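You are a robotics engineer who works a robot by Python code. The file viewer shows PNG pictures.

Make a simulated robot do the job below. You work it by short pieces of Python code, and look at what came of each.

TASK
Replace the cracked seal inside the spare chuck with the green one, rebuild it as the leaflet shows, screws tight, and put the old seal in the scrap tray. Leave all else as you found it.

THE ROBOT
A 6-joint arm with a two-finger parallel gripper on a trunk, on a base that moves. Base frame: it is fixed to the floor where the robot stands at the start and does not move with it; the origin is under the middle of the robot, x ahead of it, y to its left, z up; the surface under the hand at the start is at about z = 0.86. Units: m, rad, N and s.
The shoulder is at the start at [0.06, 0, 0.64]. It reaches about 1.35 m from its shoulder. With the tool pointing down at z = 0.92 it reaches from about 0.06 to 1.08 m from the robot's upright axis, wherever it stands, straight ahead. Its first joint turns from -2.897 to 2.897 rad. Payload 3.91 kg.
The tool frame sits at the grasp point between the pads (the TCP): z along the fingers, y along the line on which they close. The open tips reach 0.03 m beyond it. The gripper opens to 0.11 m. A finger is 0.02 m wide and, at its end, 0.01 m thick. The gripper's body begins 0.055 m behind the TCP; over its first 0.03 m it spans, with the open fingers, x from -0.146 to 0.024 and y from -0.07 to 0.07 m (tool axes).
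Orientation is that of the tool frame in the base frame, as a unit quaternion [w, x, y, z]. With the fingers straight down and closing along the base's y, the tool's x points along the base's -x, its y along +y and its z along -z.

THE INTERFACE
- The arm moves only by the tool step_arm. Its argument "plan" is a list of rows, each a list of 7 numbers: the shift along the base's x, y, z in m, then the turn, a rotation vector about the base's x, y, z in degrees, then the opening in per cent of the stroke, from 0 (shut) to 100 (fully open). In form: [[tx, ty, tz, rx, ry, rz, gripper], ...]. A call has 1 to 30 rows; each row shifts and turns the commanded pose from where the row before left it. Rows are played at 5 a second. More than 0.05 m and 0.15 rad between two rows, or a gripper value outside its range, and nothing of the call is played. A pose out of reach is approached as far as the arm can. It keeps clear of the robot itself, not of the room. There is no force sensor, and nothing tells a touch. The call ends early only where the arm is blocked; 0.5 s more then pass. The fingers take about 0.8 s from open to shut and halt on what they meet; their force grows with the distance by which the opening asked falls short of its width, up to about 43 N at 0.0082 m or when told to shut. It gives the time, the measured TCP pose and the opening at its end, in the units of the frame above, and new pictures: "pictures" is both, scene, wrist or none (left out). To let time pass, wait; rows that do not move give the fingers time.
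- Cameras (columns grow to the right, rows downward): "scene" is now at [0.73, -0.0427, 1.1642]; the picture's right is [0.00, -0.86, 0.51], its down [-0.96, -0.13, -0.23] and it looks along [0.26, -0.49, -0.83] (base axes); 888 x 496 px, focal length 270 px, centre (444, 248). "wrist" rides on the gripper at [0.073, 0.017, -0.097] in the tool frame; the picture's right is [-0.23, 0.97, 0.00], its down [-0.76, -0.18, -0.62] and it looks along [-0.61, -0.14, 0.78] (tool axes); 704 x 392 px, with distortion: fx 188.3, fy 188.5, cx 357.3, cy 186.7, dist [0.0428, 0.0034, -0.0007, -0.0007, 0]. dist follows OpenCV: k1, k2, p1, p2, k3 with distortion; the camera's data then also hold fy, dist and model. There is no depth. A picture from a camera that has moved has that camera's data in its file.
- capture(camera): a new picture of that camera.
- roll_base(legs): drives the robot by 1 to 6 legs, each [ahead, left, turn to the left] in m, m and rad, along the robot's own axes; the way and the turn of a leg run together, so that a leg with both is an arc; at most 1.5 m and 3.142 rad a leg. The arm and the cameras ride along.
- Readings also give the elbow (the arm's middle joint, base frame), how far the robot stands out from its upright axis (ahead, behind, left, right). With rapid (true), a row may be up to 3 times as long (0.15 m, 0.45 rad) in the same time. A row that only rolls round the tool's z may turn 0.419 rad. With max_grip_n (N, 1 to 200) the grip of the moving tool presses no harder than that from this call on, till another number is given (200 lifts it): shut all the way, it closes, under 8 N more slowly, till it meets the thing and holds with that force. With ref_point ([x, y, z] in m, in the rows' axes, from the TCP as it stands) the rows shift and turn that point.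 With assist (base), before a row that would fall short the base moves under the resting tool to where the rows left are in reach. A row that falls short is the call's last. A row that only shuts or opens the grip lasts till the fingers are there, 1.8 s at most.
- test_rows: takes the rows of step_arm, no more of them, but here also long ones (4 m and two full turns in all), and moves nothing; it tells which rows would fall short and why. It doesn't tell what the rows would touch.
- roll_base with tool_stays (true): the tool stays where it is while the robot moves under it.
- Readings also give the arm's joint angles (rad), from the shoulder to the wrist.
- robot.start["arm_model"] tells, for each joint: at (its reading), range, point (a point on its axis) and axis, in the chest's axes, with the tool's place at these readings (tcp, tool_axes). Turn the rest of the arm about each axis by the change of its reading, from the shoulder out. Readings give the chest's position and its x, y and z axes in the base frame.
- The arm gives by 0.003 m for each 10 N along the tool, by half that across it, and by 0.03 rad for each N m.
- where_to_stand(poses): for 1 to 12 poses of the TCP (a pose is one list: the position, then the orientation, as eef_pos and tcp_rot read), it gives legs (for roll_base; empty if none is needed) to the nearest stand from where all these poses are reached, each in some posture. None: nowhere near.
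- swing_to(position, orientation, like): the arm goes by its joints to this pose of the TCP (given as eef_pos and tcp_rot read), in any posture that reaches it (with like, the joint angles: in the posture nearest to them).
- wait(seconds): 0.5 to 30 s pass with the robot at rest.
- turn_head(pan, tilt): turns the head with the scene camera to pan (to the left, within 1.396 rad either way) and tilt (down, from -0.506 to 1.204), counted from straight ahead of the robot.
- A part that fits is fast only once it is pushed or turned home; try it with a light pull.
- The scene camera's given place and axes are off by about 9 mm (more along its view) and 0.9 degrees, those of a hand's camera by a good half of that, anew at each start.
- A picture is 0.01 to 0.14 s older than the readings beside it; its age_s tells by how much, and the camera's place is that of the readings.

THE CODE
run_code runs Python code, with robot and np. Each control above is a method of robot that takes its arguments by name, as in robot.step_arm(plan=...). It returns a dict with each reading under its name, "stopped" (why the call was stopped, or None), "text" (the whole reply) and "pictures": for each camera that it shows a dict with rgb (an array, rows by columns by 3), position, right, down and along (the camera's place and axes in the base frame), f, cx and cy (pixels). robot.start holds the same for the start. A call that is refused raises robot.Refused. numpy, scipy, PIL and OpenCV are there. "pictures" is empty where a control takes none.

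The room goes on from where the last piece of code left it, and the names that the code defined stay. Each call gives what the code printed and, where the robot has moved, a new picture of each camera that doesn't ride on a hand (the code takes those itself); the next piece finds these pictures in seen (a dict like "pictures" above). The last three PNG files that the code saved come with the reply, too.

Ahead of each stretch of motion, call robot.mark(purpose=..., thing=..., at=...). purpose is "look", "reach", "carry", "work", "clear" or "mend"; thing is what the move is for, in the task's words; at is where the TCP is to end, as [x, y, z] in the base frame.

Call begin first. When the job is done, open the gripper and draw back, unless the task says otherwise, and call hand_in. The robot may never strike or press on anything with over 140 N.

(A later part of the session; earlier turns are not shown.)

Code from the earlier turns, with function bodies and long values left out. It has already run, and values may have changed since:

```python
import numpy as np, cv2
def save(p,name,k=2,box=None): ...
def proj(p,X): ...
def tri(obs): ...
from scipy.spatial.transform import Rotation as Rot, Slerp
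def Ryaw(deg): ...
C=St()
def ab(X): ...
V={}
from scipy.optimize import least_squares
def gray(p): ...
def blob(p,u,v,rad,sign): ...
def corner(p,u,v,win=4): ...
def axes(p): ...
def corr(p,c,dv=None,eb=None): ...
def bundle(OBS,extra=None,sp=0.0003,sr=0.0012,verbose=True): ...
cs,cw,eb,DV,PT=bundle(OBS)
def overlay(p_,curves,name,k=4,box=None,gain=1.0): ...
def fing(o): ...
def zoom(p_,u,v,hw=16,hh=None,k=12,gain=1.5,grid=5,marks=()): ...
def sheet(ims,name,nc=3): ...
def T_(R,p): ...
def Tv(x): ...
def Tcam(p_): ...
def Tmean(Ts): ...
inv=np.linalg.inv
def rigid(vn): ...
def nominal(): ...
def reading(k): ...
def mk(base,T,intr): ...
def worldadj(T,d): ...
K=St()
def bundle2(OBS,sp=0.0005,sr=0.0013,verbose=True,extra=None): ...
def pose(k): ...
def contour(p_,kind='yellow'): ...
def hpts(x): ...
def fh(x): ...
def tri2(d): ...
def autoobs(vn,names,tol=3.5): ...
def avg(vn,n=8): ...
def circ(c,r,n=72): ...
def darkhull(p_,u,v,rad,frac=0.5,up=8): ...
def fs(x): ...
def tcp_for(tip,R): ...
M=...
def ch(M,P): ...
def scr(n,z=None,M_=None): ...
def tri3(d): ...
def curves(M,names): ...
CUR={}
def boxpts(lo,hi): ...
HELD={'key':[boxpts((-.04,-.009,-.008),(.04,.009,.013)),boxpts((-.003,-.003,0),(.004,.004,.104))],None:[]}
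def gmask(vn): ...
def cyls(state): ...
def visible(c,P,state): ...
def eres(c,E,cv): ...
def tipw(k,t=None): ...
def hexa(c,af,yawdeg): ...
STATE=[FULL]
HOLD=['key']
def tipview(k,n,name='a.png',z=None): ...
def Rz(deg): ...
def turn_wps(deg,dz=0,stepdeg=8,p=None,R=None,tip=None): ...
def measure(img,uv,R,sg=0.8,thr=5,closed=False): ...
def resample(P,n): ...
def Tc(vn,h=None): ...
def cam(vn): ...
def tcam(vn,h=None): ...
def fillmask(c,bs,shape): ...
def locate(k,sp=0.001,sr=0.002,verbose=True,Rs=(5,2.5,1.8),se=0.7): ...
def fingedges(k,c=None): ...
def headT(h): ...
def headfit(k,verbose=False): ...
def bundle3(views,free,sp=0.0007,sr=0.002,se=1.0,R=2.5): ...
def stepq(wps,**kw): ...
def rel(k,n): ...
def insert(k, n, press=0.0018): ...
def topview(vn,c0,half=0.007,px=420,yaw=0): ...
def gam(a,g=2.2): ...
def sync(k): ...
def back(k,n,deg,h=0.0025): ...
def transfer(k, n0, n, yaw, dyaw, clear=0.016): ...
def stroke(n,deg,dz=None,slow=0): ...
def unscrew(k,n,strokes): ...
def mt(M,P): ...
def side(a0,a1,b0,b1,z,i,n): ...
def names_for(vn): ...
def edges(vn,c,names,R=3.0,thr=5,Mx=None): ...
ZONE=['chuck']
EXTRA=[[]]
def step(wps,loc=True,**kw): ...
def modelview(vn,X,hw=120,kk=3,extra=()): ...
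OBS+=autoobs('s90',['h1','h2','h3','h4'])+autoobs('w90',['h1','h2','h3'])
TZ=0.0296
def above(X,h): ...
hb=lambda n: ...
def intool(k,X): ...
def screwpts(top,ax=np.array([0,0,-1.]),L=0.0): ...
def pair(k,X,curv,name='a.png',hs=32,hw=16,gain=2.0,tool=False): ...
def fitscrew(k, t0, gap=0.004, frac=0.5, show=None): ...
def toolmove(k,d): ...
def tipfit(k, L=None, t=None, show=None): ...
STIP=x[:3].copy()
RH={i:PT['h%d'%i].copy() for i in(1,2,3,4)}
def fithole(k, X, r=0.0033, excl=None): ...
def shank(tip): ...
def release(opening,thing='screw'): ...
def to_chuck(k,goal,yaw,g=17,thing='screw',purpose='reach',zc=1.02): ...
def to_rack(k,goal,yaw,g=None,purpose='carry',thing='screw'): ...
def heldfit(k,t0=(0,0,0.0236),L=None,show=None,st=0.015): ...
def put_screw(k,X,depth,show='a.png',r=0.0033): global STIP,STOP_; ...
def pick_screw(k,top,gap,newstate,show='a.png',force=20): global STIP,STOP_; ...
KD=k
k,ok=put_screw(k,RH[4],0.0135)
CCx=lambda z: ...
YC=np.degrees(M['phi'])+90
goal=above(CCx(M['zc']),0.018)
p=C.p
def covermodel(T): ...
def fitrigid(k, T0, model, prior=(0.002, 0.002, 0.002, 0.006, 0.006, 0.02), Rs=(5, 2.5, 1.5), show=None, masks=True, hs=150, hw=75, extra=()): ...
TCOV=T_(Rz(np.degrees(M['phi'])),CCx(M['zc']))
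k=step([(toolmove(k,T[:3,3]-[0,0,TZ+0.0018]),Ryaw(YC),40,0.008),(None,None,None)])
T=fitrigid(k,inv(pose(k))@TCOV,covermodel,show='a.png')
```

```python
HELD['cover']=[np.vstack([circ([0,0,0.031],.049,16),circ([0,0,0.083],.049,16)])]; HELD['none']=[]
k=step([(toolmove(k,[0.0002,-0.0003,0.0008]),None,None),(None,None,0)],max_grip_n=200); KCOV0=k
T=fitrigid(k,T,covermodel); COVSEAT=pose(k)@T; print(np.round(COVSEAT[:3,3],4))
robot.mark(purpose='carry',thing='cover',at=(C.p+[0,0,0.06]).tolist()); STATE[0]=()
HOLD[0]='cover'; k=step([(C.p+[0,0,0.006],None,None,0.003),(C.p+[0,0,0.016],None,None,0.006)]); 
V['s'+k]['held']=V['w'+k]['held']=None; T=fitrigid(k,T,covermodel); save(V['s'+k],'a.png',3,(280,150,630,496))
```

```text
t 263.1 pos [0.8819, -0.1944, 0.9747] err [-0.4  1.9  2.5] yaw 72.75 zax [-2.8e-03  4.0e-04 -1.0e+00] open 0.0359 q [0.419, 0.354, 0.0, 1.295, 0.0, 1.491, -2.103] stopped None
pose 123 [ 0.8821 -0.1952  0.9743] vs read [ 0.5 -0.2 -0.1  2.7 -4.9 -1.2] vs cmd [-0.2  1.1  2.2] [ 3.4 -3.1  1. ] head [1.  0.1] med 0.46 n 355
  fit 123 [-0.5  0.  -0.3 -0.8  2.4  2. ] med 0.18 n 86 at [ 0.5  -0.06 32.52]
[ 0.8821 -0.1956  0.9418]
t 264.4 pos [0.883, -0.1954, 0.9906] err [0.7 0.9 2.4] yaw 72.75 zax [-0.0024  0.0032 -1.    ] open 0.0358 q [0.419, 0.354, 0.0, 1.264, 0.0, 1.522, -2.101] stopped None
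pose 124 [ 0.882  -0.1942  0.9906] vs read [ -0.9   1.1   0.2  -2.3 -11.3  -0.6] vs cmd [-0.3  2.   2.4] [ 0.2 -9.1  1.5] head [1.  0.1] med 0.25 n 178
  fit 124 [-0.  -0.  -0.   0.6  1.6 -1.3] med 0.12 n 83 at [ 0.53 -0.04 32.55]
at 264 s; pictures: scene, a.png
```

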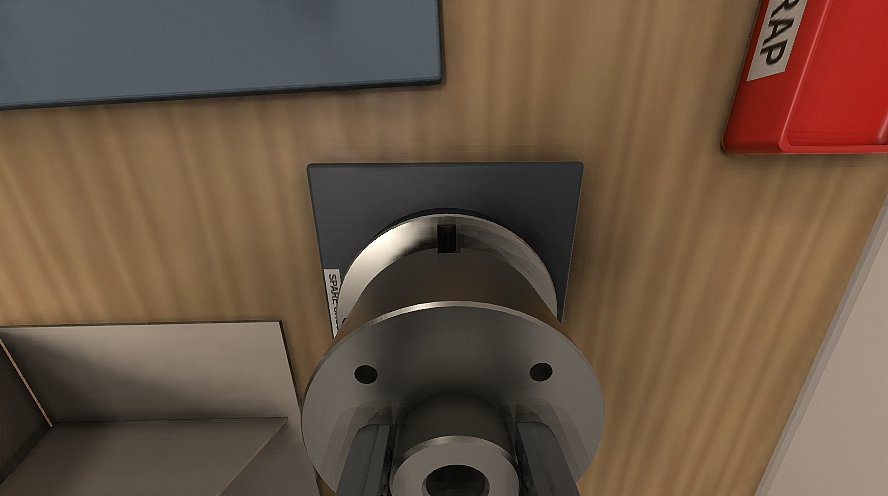

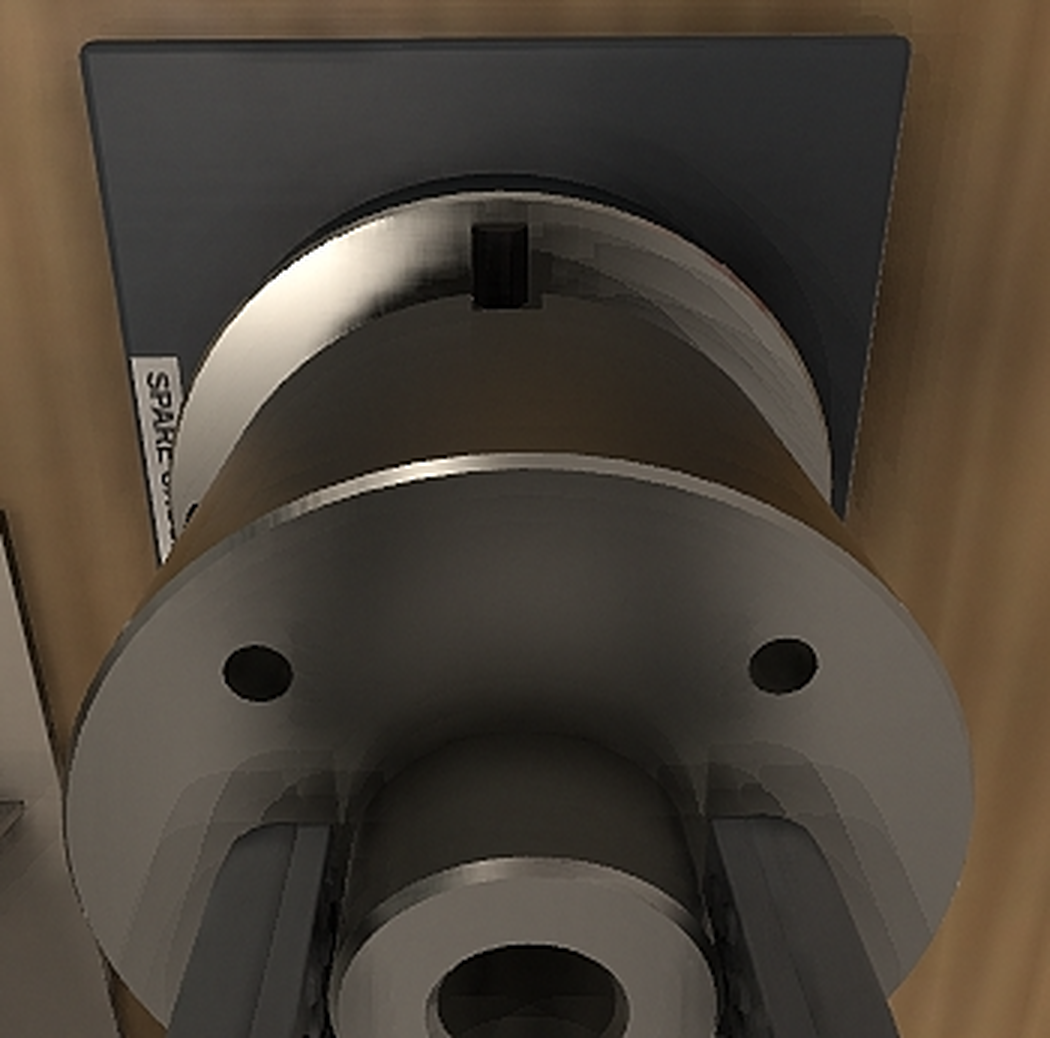

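```python
TCH=T.copy(); sync(k); CPARK=mt(M,[0.07,0.165,0.8692+0.0512]); print(CPARK)
goal=CPARK+[0,0,0.0325]; robot.mark(purpose='carry',thing='cover',at=goal.tolist()); ZONE[0]='mat'
k=step([(C.p+[0,0,0.045],None,None,0.012),(C.p+[0,0.005,0.08],None,None,0.025),([0.878,-0.13,1.095],None,None),([0.85,0.12,1.09],None,None),([goal[0],goal[1]-0.015,1.04],None,None),(goal+[0,0,0.03],None,None),(goal+[0,0,0.006],None,None,0.015),(None,None,None)])
V['s'+k]['held']=V['w'+k]['held']=None; T=fitrigid(k,TCH,covermodel); print(np.round((pose(k)@T)[:3,3],4)); save(V['w'+k],'a.png',2)
```

```text
[0.83511045 0.22094624 0.9204    ]
t 269.0 pos [0.837, 0.2224, 0.9591] err [1.9 1.5 0.2] yaw 72.75 zax [-2.8e-03  4.0e-04 -1.0e+00] open 0.0358 q [-0.073, -0.115, 0.0, 1.895, 0.0, 1.363, -1.611] stopped None
pose 125 [0.837  0.2223 0.9595] vs read [ 0.   0.   0.3 -6.5  4.4 -8.4] vs cmd [1.9 1.3 0.6] [-5.5  7.6 -6.2] head [1.  0.1] med 0.11 n 42
  fit 125 [-0.   0.   0.1 -3.3  0.5 -0.7] med 0.17 n 83 at [ 4.900e-01 -1.000e-02  3.242e+01]
[0.8367 0.2216 0.9271]
at 269 s; pictures: scene, a.png
```

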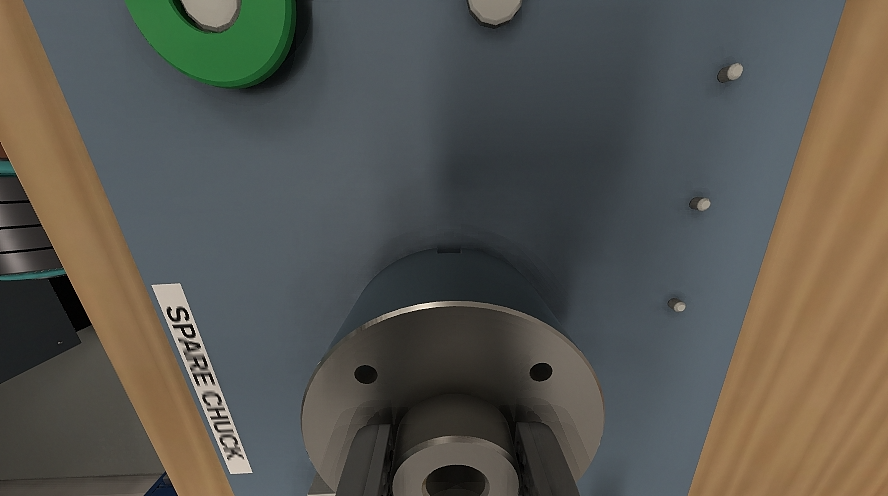

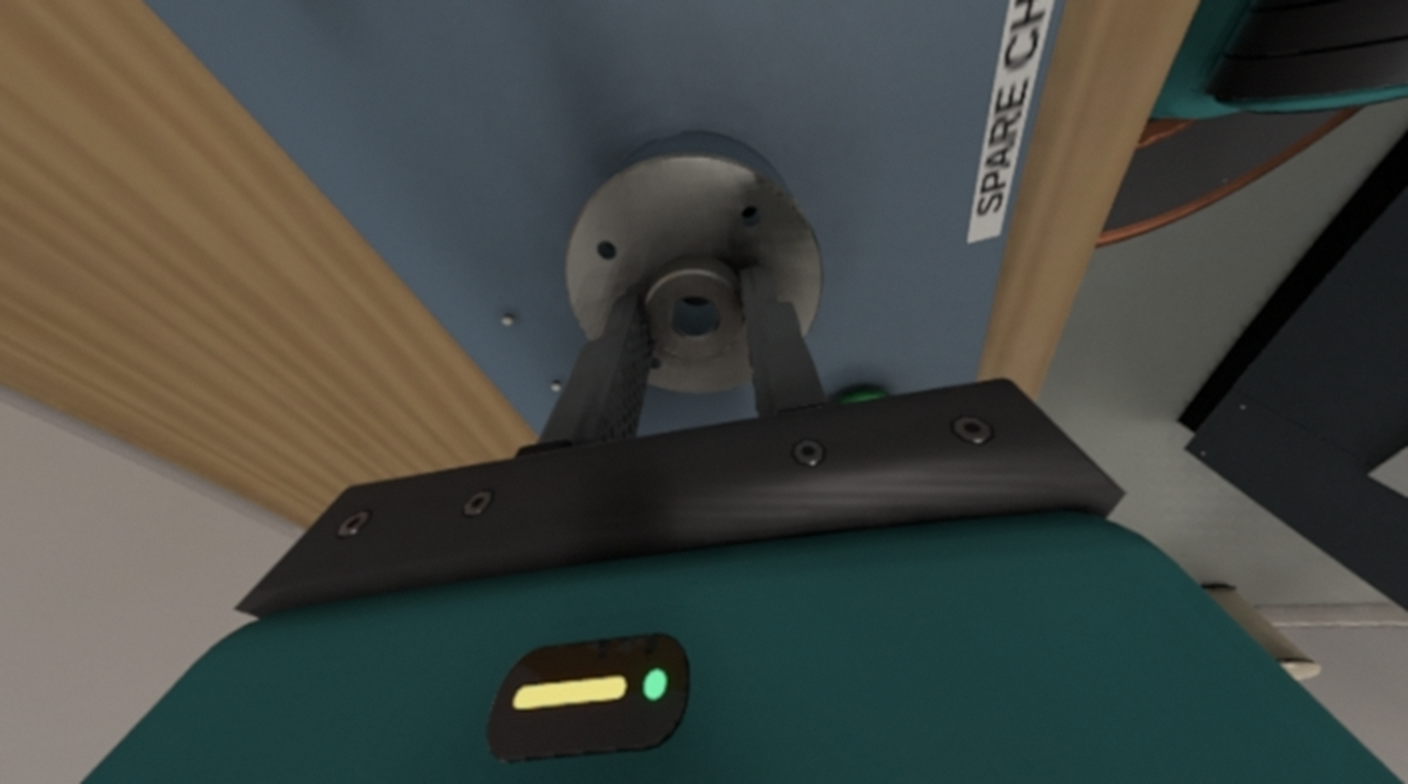

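```python
k=step([(C.p+[0,0,-0.008],None,None,0.004),(None,None,None)]); print(pose(k)[2,3]); KCOVP=k
V['s'+k]['held']=V['w'+k]['held']=None; T=fitrigid(k,TCH,covermodel); COVP=pose(k)@T; print(np.round(COVP[:3,3],4))
release(45,'cover'); C.p[2]=pose(k)[2,3]; p=C.p.copy(); ZONE[0]='chuck'; STATE[0]=('springs',)
robot.mark(purpose='reach',thing='spring',at=[0.8755,-0.2175,1.015])
k=step([(p+[0,0,0.03],None,45,0.03),([0.845,0.15,1.035],None,35),([0.868,-0.08,1.04],None,20),([0.8755,-0.2175,1.015],None,18),(None,None,None)])
save(V['s'+k],'a.png',5,(320,150,580,400)); save(V['w'+k],'b.png',6,(260,40,440,200))
```

```text
t 269.7 pos [0.8375, 0.2221, 0.9522] err [2.4 1.2 1.3] yaw 72.75 zax [ 0.0016  0.0012 -1.    ] open 0.0358 q [-0.072, -0.113, 0.0, 1.906, 0.002, 1.347, -1.613] stopped None
pose 126 [0.8366 0.2217 0.9521] vs read [-0.   0.  -0.1 -0.6 -0.7 -0.1] vs cmd [1.5 0.7 1.2] [ 0.1 -0.8  2.1] head [1.  0.1] med 0.07 n 48
0.9520703360008744
  fit 126 [-0.   0.   0.1 -3.3  0.  -1.1] med 0.14 n 83 at [ 5.000e-01 -1.000e-02  3.241e+01]
[0.8365 0.2212 0.9197]
t 273.5 pos [0.8762, -0.2175, 1.0125] err [ 0.7  0.  -2.5] yaw 72.85 zax [-0.0032 -0.0024 -1.    ] open 0.0196 q [0.443, 0.379, 0.0, 1.187, -0.003, 1.571, -2.128] stopped None
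pose 127 [ 0.8738 -0.2159  1.013 ] vs read [ -1.7   1.6  -0.1  -3.2 -12.8   0.2] vs cmd [-1.7  1.6 -2. ] [-5.8 -9.7  4.3] head [1.  0.1] med 0.23 n 269
at 274 s; pictures: scene, a.png, b.png
```

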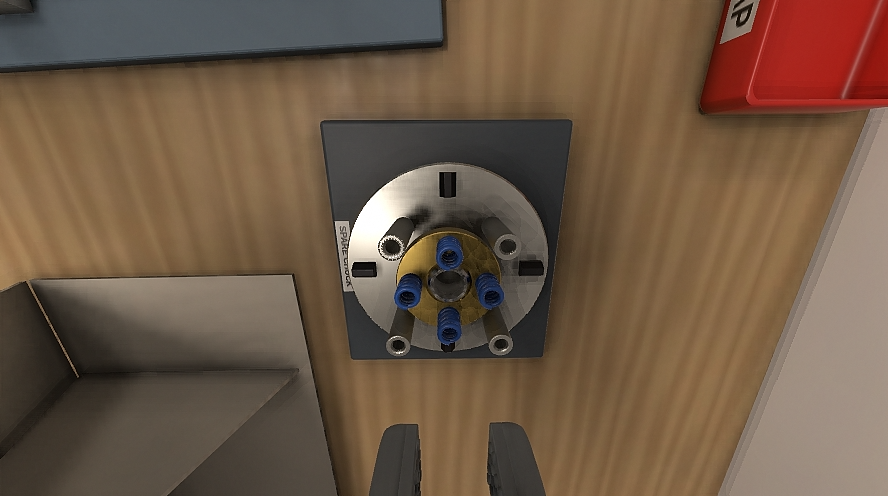

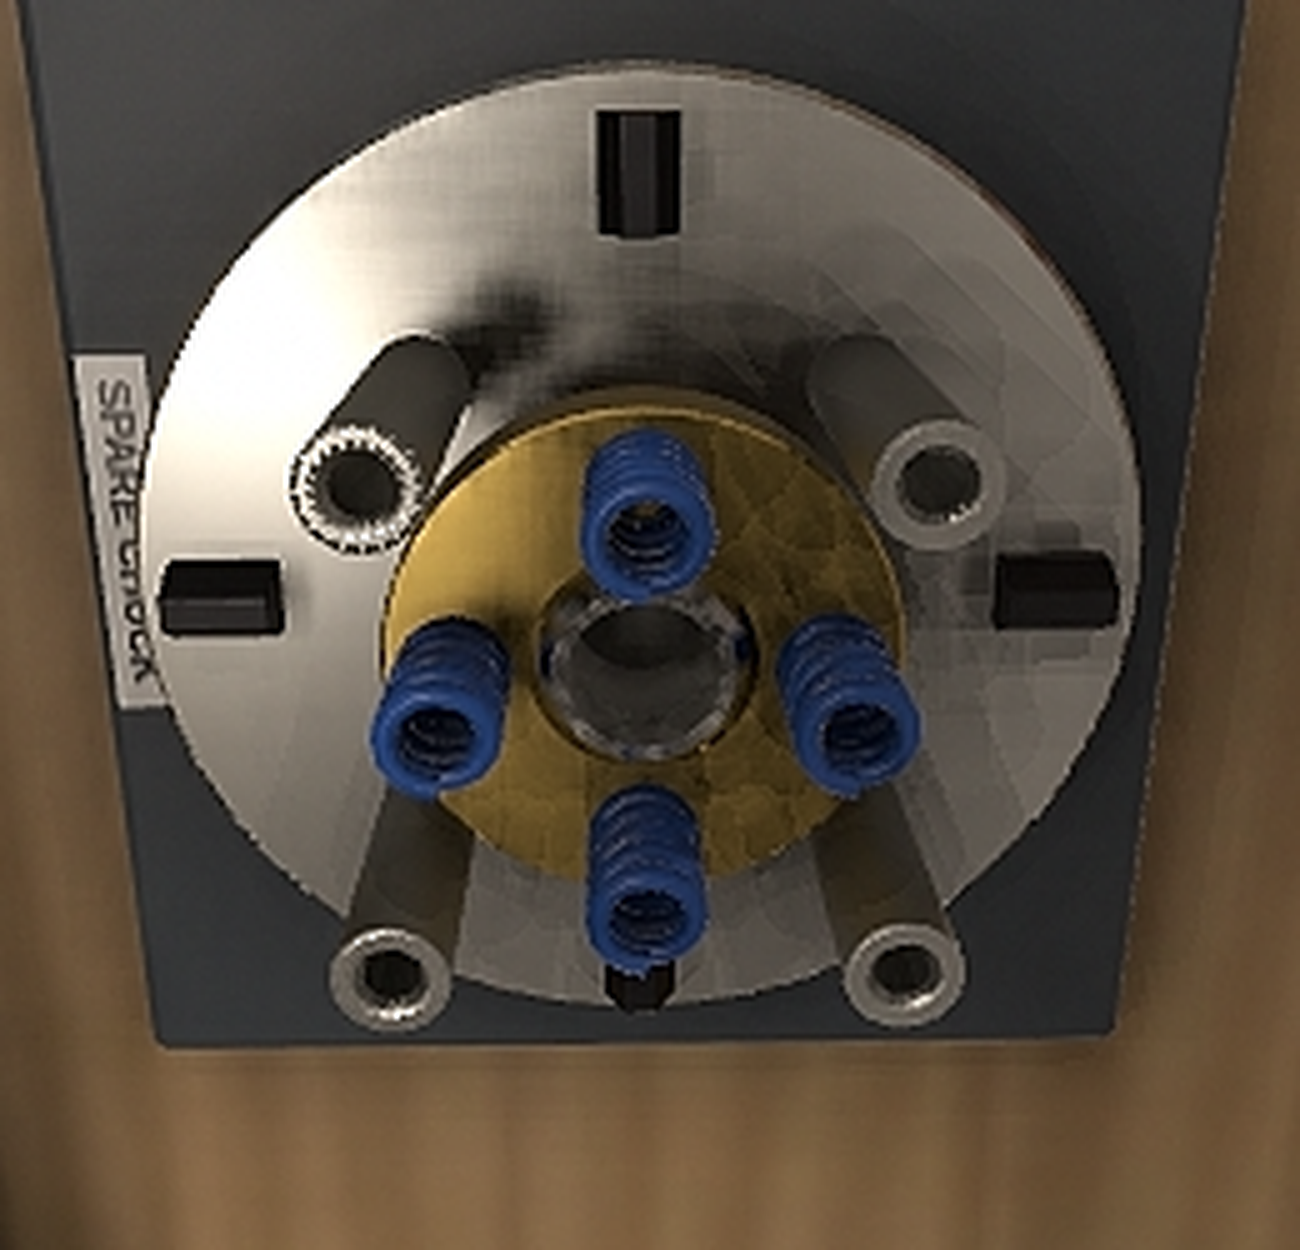

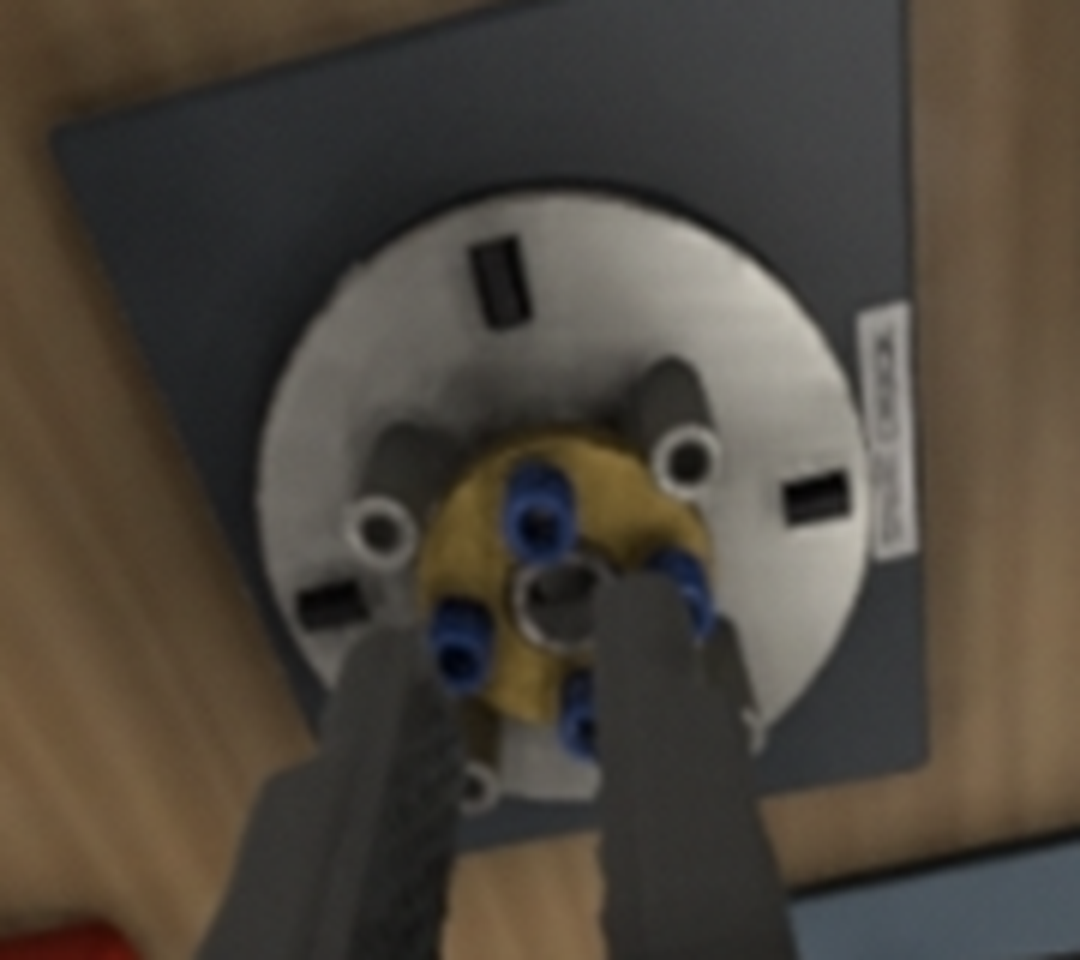

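```python
def rob(r,c=1.0): return np.sign(r)*c*np.sqrt(np.log1p((r/c)**2))
def locate(k,sp=0.0008,sr=0.002,verbose=True,Rs=(5,2.5,1.8),se=1.0):
    RD=reading(k); vs=[c+k for c in 'sw' if c+k in V]; d=np.zeros(6); oo={vn:[o for o in OBS if o[1]==vn] for vn in vs}
    if k not in K.head: headfit(k)
    TC={vn:Tc(vn) for vn in vs}
    for R in Rs:
        T=worldadj(RD,d); E={vn:edges(vn,mk(V[vn],T@TC[vn],K.intr[vn[0]]),names_for(vn),R if vn[0]=='s' else max(1.8,R*.6)) if 'state' in V[vn] else {} for vn in vs}
        cv=curves(M,names_for(vs[0])); wt={vn:np.concatenate([np.full(len(i),0.5 if n[:5] in('plate','flang','cover') or n in('boss','bore') else 1.) for n,(i,_,_) in E[vn].items()]+[np.zeros(0)]) for vn in vs}
        def f(d):
            T=worldadj(RD,d); out=[d/([sp]*3+[sr]*3)]
            for vn in vs:
                c=mk(V[vn],T@TC[vn],K.intr[vn[0]]); out.append(wt[vn]*rob(eres(c,E[vn],cv),2. if R>4 else .7)/se)
                if oo[vn]:
                    a=np.array([o[2:5] for o in oo[vn]]); out.append(((proj(c,np.array([PT[o[0]] for o in oo[vn]]))-a[:,:2])/a[:,2:]).ravel())
            return np.concatenate(out)
        sol=least_squares(f,d,x_scale=.001); d=sol.x
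    K.pose[k]=worldadj(RD,d); q=V[vs[0]]
    if verbose: print('pose',k,np.round(K.pose[k][:3,3],4),'vs read',np.round(d*1000,1),'vs cmd',np.round((K.pose[k][:3,3]-q['cp'])*1000,1),np.round(Rot.from_matrix(K.pose[k][:3,:3]@q['cR'].T).as_rotvec()*1000,1),'med %.2f n %d'%(np.median(np.abs(sol.fun))*se,len(sol.fun)-6))
    return K.pose[k]
locate(k); K127=k
def S_(x,y): return (320+(x+.5)/5-.5,150+(y+.5)/5-.5)
def W_(x,y): return (260+(x+.5)/6-.5,40+(y+.5)/6-.5)
def tochuck(X): 
    d=Rz(-np.degrees(M['phi']))@(X-CCx(0)); return np.round(d*1000,1)
for n,(a,b) in dict(postD=((391,978),(688,461)),postB=((905,974),(380,532)),postA=((940,483),(472,788)),sprS=((646,918),(538,526)),sprE=((856,737),(460,660)),sprN=((647,533),(590,725)),hub=((647,672),(565,603)),dogN=((638,175),None)).items():
    if b is None: continue
    X,e=tri([(cam('s'+k),*S_(*a)),(cam('w'+k),*W_(*b))]); print(n,tochuck(X),e)
```

```text
pose 127 [ 0.8755 -0.2166  1.0131] vs read [ 0.1  0.9 -0.   0.6 -0.9 -0.1] vs cmd [ 0.   0.9 -1.9] [-2.   2.1  4.1] med 0.16 n 274
postD [-25.7 -25.6 930.9] [0.0, 0.0]
postB [ 25.3 -25.5 931.2] [0.0001, 0.0001]
postA [ 24.9  25.8 931.6] [0.0004, 0.0004]
sprS [-1.000e-01 -2.010e+01  9.292e+02] [0.0002, 0.0002]
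sprE [1.940e+01 1.000e-01 9.299e+02] [0.0001, 0.0001]
sprN [-1.000e-01  1.970e+01  9.273e+02] [0.0001, 0.0001]
hub [2.000e-01 2.000e-01 9.155e+02] [0.0001, 0.0001]
at 274 s; pictures: none, as the robot has not moved
```

```python
M.update(zpost=0.931,rpo=0.0058,rpi=0.003)
for n in 'ABCD':
    CUR['po'+n]=lambda M,n=n: circ(scr(n,M['zpost'],dict(M,rbc=0.036)),M['rpo'],24)
    CUR['pi'+n]=lambda M,n=n: circ(scr(n,M['zpost'],dict(M,rbc=0.036)),M['rpi'],16)
POSTS=[a+n for a in('po','pi') for n in 'ABCD']
def fitcircle(ks,c0,r0,arc=None,fix=(),Rs=(3,2,1.5),cams='sw',show=None,quiet=False,sig=(.003,.003,.003,.003),n=48):
    x0=np.array([*c0,r0],float); x=x0.copy(); sg=np.array([1e-5 if i in fix else s for i,s in enumerate(sig)])
    vs=[c_+k_ for k_ in ks for c_ in cams]; CM={vn:cam(vn) for vn in vs}; GM={vn:gmask(vn) for vn in vs}
    for R in Rs:
        E=[]
        for vn in vs:
            uv=proj(CM[vn],circ(x[:3],x[3],n)); I,U,nn=measure(V[vn]['rgb'],uv,R if vn[0]=='s' else max(1.5,R*.6),0.8 if vn[0]=='s' else .5,4)
            if len(I): ok=GM[vn][uv[I,1].astype(int),uv[I,0].astype(int)]==0; E.append((CM[vn],I[ok],U[ok],nn[ok]))
        def f(x): return np.concatenate([rob(((proj(c,circ(x[:3],x[3],n)[I])-U)*nn).sum(1)/.5) for c,I,U,nn in E]+[(x-x0)/sg])
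        sol=least_squares(f,x,x_scale=.001); x=sol.x
    if not quiet: print('  circle',tochuck(x[:3]),np.round(x[:3],4),'r %.2f'%(x[3]*1000),'med %.2f n %d'%(np.median(np.abs(sol.fun))*.5,len(sol.fun)))
    return x
for n in 'DB': fitcircle([k],scr(n,.931),.006); fitcircle([k],scr(n,.931),.003)
ring=fitcircle([k],CCx(0.911),.0285); hub=fitcircle([k],CCx(0.9155),.011)
SPA=dict(E=0,N=90,W=180,S=-90)
def spr(n,z): a=np.radians(SPA[n]); return ch(M,[.02*np.cos(a),.02*np.sin(a),z])
cur=[circ(ring[:3],ring[3]),circ(hub[:3],hub[3]),np.vstack([circ(spr(n,.929),.006,24) for n in SPA]),np.vstack([circ(spr(n,ring[2]),.006,24) for n in SPA]),np.vstack(list(curves(M,POSTS).values()))]
sheet([zoom(V['s'+k],449,290,75,75,6,1.4,0,[proj(cam('s'+k),P) for P in cur]),zoom(V['w'+k],353,138,45,45,10,1.4,0,[proj(cam('w'+k),P) for P in cur])],'a.png')
```

```text
circle [-25.7 -25.3 931.6] [ 0.8505 -0.212   0.9316] r 5.89 med 0.13 n 87
  circle [-25.6 -25.3 931.4] [ 0.8506 -0.212   0.9314] r 3.38 med 0.21 n 100
  circle [ 25.3 -25.4 931.5] [ 0.8991 -0.2272  0.9315] r 5.99 med 0.09 n 100
  circle [ 25.5 -25.2 931. ] [ 0.8994 -0.2271  0.931 ] r 3.14 med 0.18 n 100
  circle [-2.000e-01  0.000e+00  9.123e+02] [ 0.8824 -0.1954  0.9123] r 28.07 med 0.29 n 72
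  circle [-4.000e-01  6.000e-01  9.153e+02] [ 0.8823 -0.1947  0.9153] r 10.55 med 0.24 n 74
at 274 s; pictures: a.png
```

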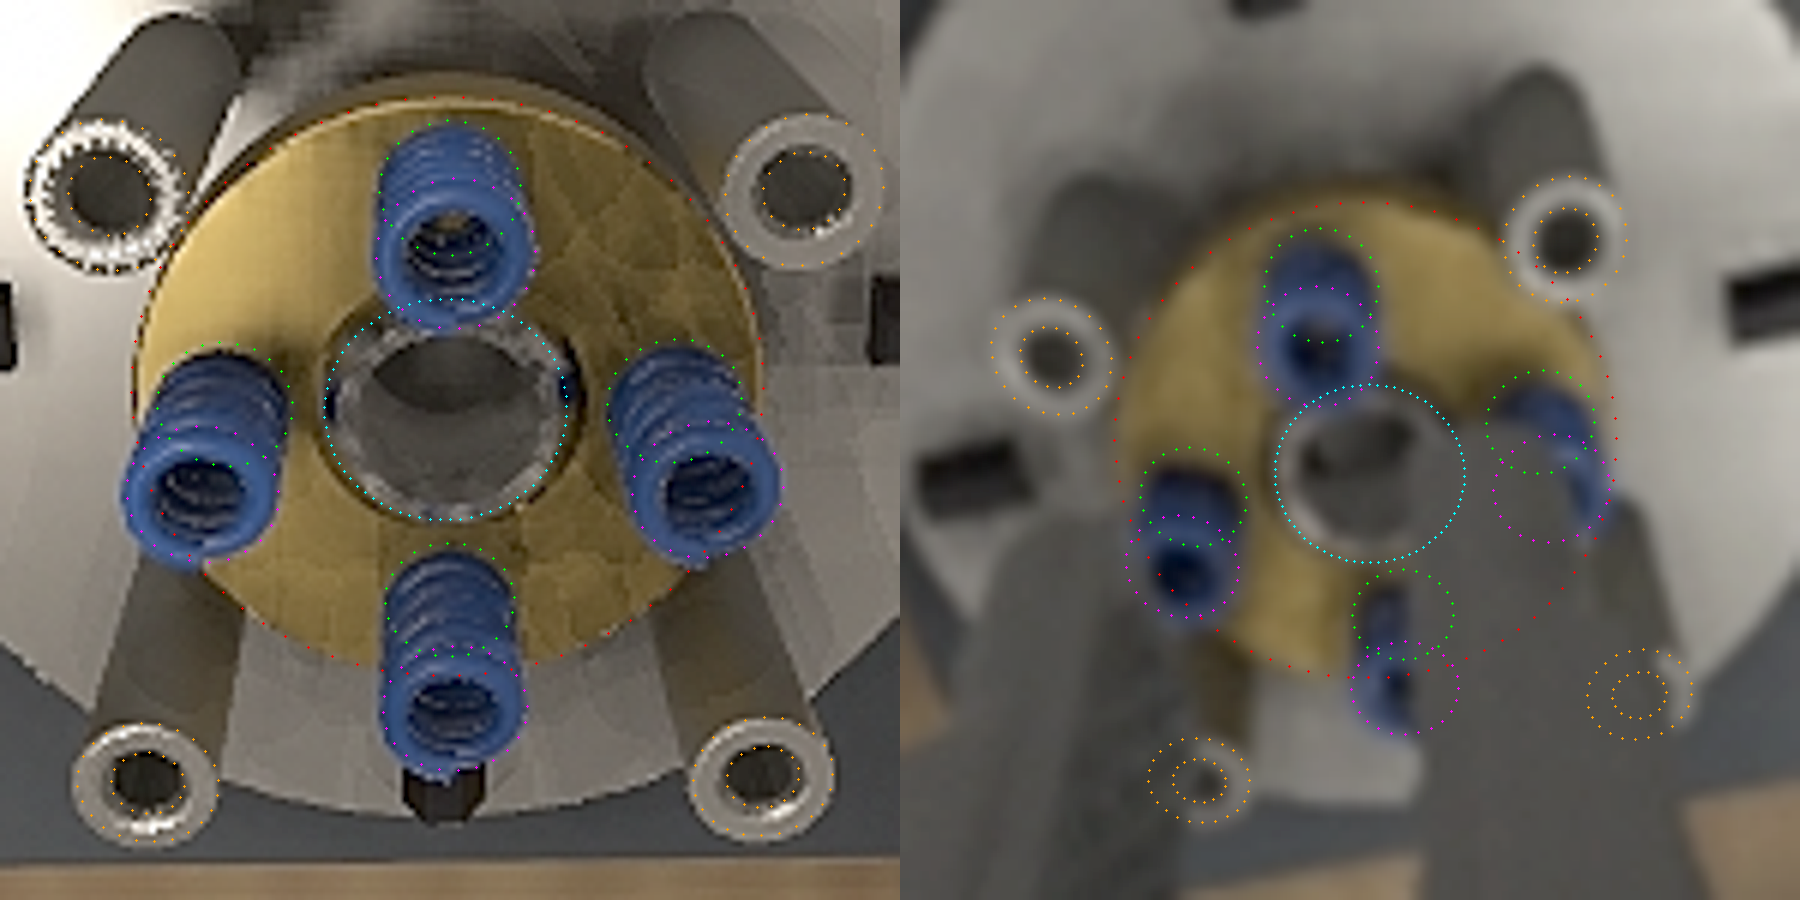

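```python
M.update(zpost=0.9314,rpo=0.00595,rpi=0.0032); EXTRA[0]=POSTS
def cyls(state):
    out=[((M['cx'],M['cy']),M['rf'],M['zf'])]
    if 'cover' in state: out+=[((M['cx'],M['cy']),M['rc'],M['zc']),((M['cx'],M['cy']),M['rb'],M['zb'])]
    else: out+=[(scr(n)[:2],0.006,M['zpost']) for n in 'ABCD']
    for n in 'ABCD':
        if n in state: out.append((scr(n)[:2],0.005,M['zs']+0.006))
    if 'springs' in state: out.append(((M['cx'],M['cy']),0.027,0.931))
    if 'ring' in state: out.append(((M['cx'],M['cy']),0.028,0.913))
    return out
def blueimg(rgb):
    a=rgb.astype(np.float32); s=(a[...,2]-a[...,0])/(a.sum(2)/3+12); s=np.clip((s-0.35)/0.55,0,1)*120; return np.dstack([s,s*0,s*0])
def fitcyl(k,t0,r,h,fn=None,show=None,Rs=(5,2.5,1.5),sig=(.002,.002,.001),hs=45,hw=20,rend=0.0,quiet=False):
    # upright cylinder (top centre t, tool frame) from its outline in both cameras
    t0=np.array(t0,float); dn=pose(k)[:3,:3].T@[0,0,-1.]; t=t0.copy(); cams={c_:tcam(c_+k) for c_ in 'sw'}; gm={}
    for c_ in 'sw':
        hd=V[c_+k]['held']; V[c_+k]['held']=None; gm[c_]=cv2.erode(gmask(c_+k),np.ones((5,5))); V[c_+k]['held']=hd
    im={c_:fn(V[c_+k]['rgb']) if fn else V[c_+k]['rgb'] for c_ in 'sw'}
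    def pts(t): return np.vstack([circ(t+dn*rend,r,36),circ(t+dn*(h-rend),r,36),circ(t,r-rend,36),circ(t+dn*h,r-rend,36)])
    for R in Rs:
        E={}
        for c_,c in cams.items():
            uv=proj(c,pts(t)); hull=cv2.convexHull(uv.astype(np.float32))[:,0]; hull=resample(np.vstack([hull,hull[:1]]),70 if c_=='s' else 40)
            I,U,nn=measure(im[c_],hull,R if c_=='s' else max(1.5,R*.5),0.8 if c_=='s' else .5,5)
            if len(I)==0: continue
            ok=gm[c_][hull[I,1].astype(int),hull[I,0].astype(int)]==0; U,nn=U[ok],nn[ok]
            if len(U): E[c_]=(U,nn*np.sign(((U-uv.mean(0))*nn).sum(1))[:,None])
        def f(t): return np.concatenate([rob(((proj(cams[c_],pts(t))@nn.T).max(0)-(U*nn).sum(1))/(.7 if R<4 else 2)) for c_,(U,nn) in E.items()]+[(t-t0)/sig])
        sol=least_squares(f,t,x_scale=.001); t=sol.x
    if not quiet: print('  cyl',k,np.round(t*1000,2),'moved',np.round((t-t0)*1000,2),'n',{c_:len(E[c_][0]) for c_ in E})
    if show: pair(k,t+dn*h/2,[circ(t,r,36),circ(t+dn*h,r,36)],show,hs,hw,1.6,tool=True)
    return t
SPZ=0.931; sync(k); goal=above(spr('E',SPZ),0.004)
robot.mark(purpose='reach',thing='spring',at=goal.tolist())
k=step([(goal+[0,0,0.012],Ryaw(YC),16),(goal,None,16),(None,None,None)])
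t=fitcyl(k,intool(k,spr('E',SPZ)),.006,.018,blueimg,'a.png',rend=.0007)
```

```text
t 274.6 pos [0.9031, -0.2032, 0.964] err [ 1.4 -1.8 -0.6] yaw 72.85 zax [-0.0048 -0.0036 -1.    ] open 0.0176 q [0.407, 0.387, 0.0, 1.262, -0.003, 1.489, -2.091] stopped None
pose 128 [ 0.9025 -0.2021  0.9644] vs read [ 0.3  0.6  0.4 -0.8 -0.4 -0.3] vs cmd [ 0.9 -0.7 -0.2] [-4.2  3.7  2.9] med 0.28 n 478
  cyl 128 [ 0.71  0.44 34.67] moved [ 1.32 -0.53  1.26] n {'s': 38, 'w': 10}
at 275 s; pictures: scene, a.png
```

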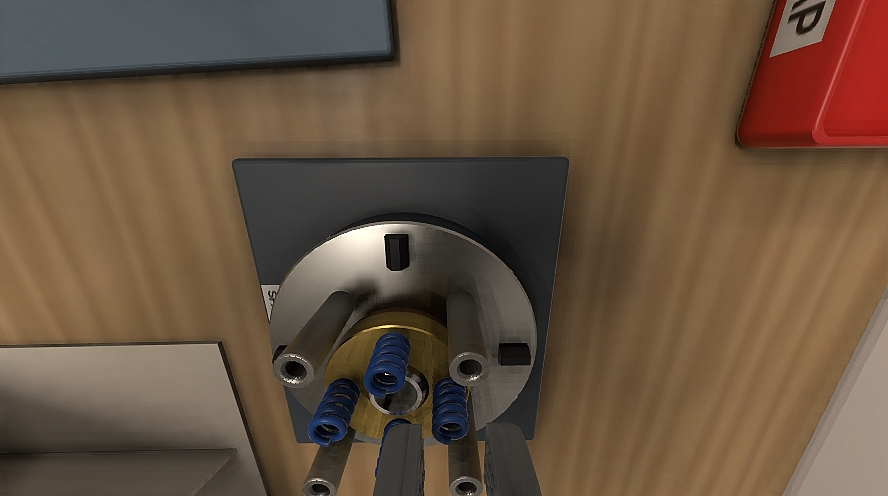

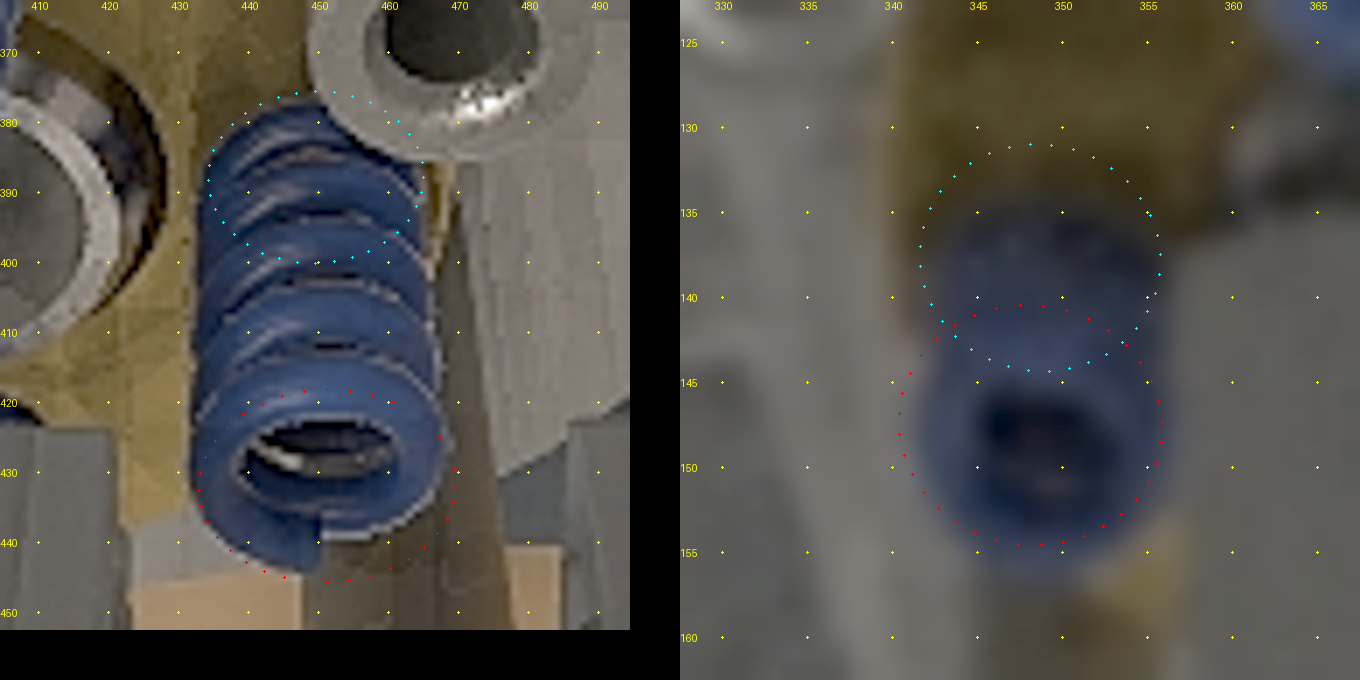

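```python
sp26=np.array([[i,j,l] for i in(-1,0,1) for j in(-1,0,1) for l in(-1,0,1) if(i,j,l)!=(0,0,0)],float); sp26/=np.linalg.norm(sp26,axis=1)[:,None]
HP=dict(n=4.0,rw=0.0012,H=0.018,ro=0.006)
def helix(t,ph,dn=np.array([0,0,1.]),HP=HP):
    s=np.linspace(0,1,int(HP['n']*20)+1); a=ph+s*HP['n']*2*np.pi; R=HP['ro']-HP['rw']
    return np.array(t)+np.stack([R*np.cos(a),R*np.sin(a),0*a],1)+dn*(HP['rw']+s*(HP['H']-2*HP['rw']))[:,None]
def blueimg(rgb):
    a=rgb.astype(np.float32); s=(a[...,2]-a[...,0])/(a.sum(2)/3+12); s=np.clip((s+0.15)/0.8,0,1)*120; return np.dstack([s,s*0,s*0])
def fitspring(k,t0,ph,show=None,Rs=(4,2.5,1.5),sig=(.0015,.0015,.001),free=False,quiet=False,tilt=0.0001):
    t0=np.array(t0,float); dn=pose(k)[:3,:3].T@[0,0,-1.]; cams={c_:tcam(c_+k) for c_ in 'sw'}; gm={}
    for c_ in 'sw':
        hd=V[c_+k]['held']; V[c_+k]['held']=None; gm[c_]=cv2.erode(gmask(c_+k),np.ones((4,4))); V[c_+k]['held']=hd
    im={c_:blueimg(V[c_+k]['rgb']) for c_ in 'sw'}; x0=np.array([*t0,HP['H'],HP['ro'],0]); x=x0.copy(); sg=np.array([*sig,.002 if free else 1e-5,.001 if free else 1e-5,tilt])
    def pts(x): return (helix(x[:3],ph,dn+[x[5],0,0],dict(HP,H=x[3],ro=x[4]))[:,None]+HP['rw']*1.03*sp26).reshape(-1,3)
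    for R in Rs:
        E={}
        for c_,c in cams.items():
            uv=proj(c,pts(x)); hi=cv2.convexHull(uv.astype(np.float32),returnPoints=False)[:,0]; hull=resample(uv[np.r_[hi,hi[0]]],80 if c_=='s' else 50)
            near=np.array([np.min(np.linalg.norm(uv-h,axis=1)) for h in hull])<(1.5 if c_=='s' else 2)
            I,U,nn=measure(im[c_],hull,R if c_=='s' else max(1.8,R*.6),0.8 if c_=='s' else .5,8)
            if len(I)==0: continue
            ok=near[I]&(gm[c_][hull[I,1].astype(int).clip(0,gm[c_].shape[0]-1),hull[I,0].astype(int)]==0); U,nn=U[ok],nn[ok]
            if len(U): E[c_]=(U,nn*np.sign(((U-uv.mean(0))*nn).sum(1))[:,None])
        def f(x): P=pts(x); return np.concatenate([rob(((proj(cams[c_],P)@nn.T).max(0)-(U*nn).sum(1))/(.7 if R<4 else 2)) for c_,(U,nn) in E.items()]+[(x-x0)/sg])
        sol=least_squares(f,x,x_scale=[.001]*5+[.02]); x=sol.x
    if not quiet: print('  spring',k,np.round(x*1000,2),'moved',np.round((x[:3]-t0)*1000,2),'n',{c_:len(E[c_][0]) for c_ in E},'med %.2f'%np.median(np.abs(sol.fun)))
    if show:
        ims=[]
        for c_,h in(('s',50),('w',20)):
            uv=proj(cams[c_],pts(x)); hull=cv2.convexHull(uv.astype(np.float32))[:,0]
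            ims.append(zoom(V[c_+k],*uv.mean(0),h,h,700//(2*h),1.6,0,[resample(np.vstack([hull,hull[:1]]),60),proj(cams[c_],helix(x[:3],ph,dn+[x[5],0,0],dict(HP,H=x[3],ro=x[4])))]))
        sheet(ims,show)
    fitspring.bottom=x[:3]+(dn+[x[5],0,0])*x[3]
    return x[:3]
t=fitspring(k,intool(k,spr('E',SPZ)),0,'a.png',free=True)
for n in 'SE': fitspring(K127,intool(K127,spr(n,SPZ)),0,'b.png',free=True)
```

```text
spring 128 [-1.33  0.9  32.6  20.37  5.73 -0.  ] moved [-0.72 -0.07 -0.81] n {'s': 59, 'w': 36} med 0.47
  spring 127 [-3.15 -0.27 80.19 20.87  5.85 -0.  ] moved [-0.67  0.27 -1.88] n {'s': 73, 'w': 50} med 0.41
  spring 127 [-22.15 -20.47  82.19  20.6    5.96   0.  ] moved [0.25 0.14 0.2 ] n {'s': 70, 'w': 18} med 0.34
at 275 s; pictures: a.png, b.png
```

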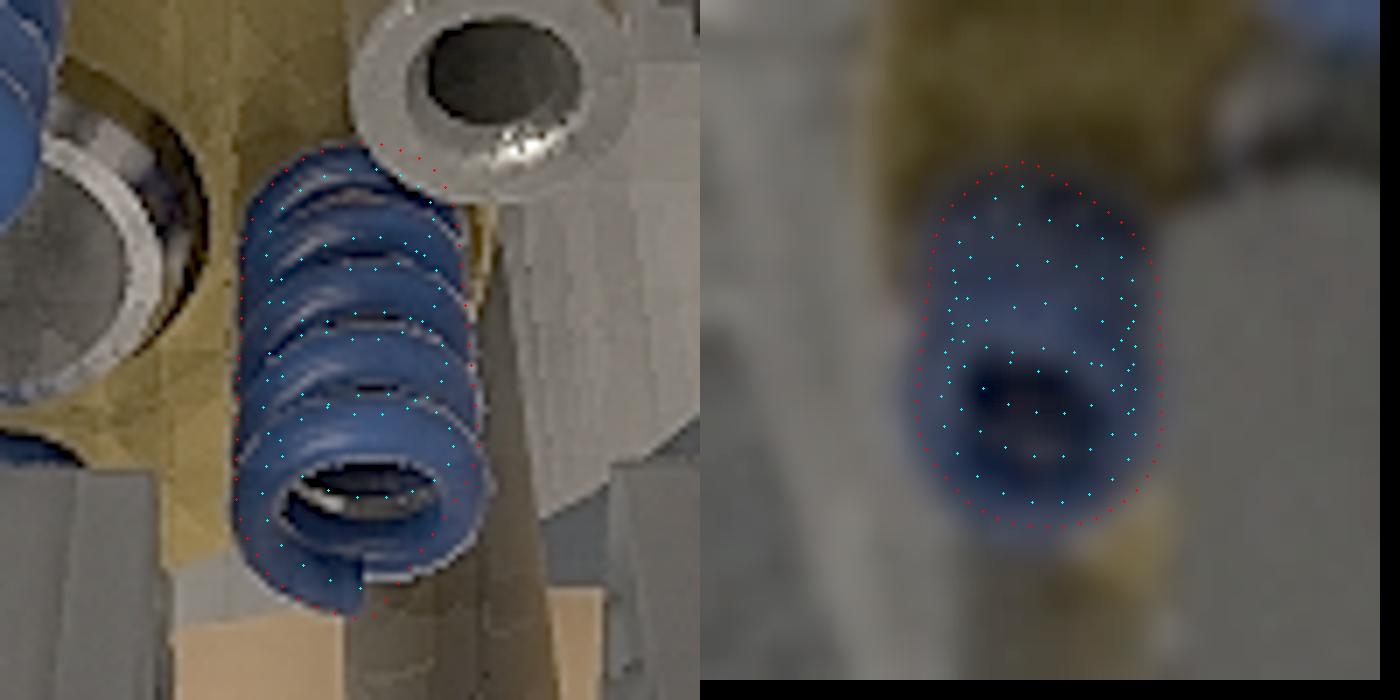

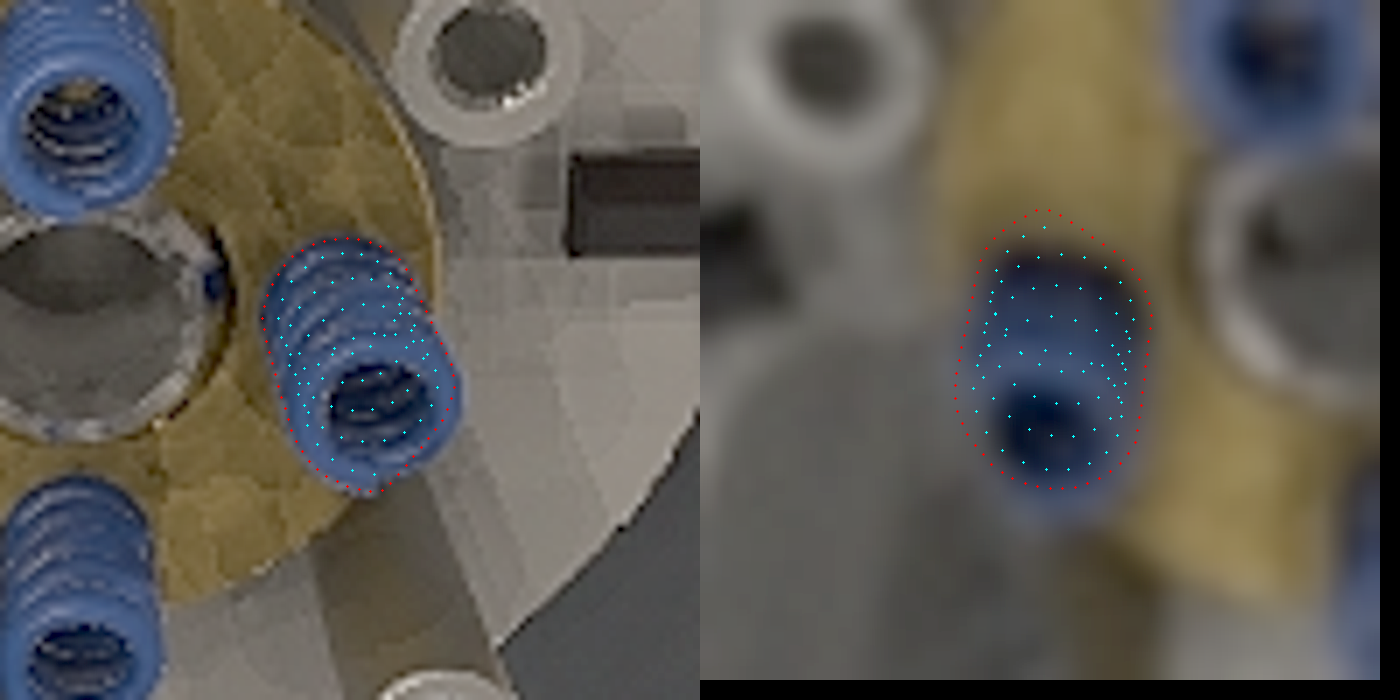

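```python
HP.update(n=5.0,H=0.019,rw=0.0012)
t=fitspring(k,intool(k,spr('E',SPZ+.001)),0,'a.png',free=True)
for n in 'SE': fitspring(K127,intool(K127,spr(n,SPZ+.001)),0,'b.png',free=True)
```

```text
spring 128 [-1.23  0.88 32.64 19.88  5.73 -0.  ] moved [-0.63 -0.1   0.23] n {'s': 61, 'w': 35} med 0.34
  spring 127 [-3.04 -0.32 80.17 20.6   5.84 -0.  ] moved [-0.56  0.22 -0.9 ] n {'s': 79, 'w': 50} med 0.36
  spring 127 [-22.16 -20.57  81.34  21.06   5.96   0.  ] moved [0.24 0.04 0.35] n {'s': 77, 'w': 18} med 0.41
at 275 s; pictures: a.png, b.png
```

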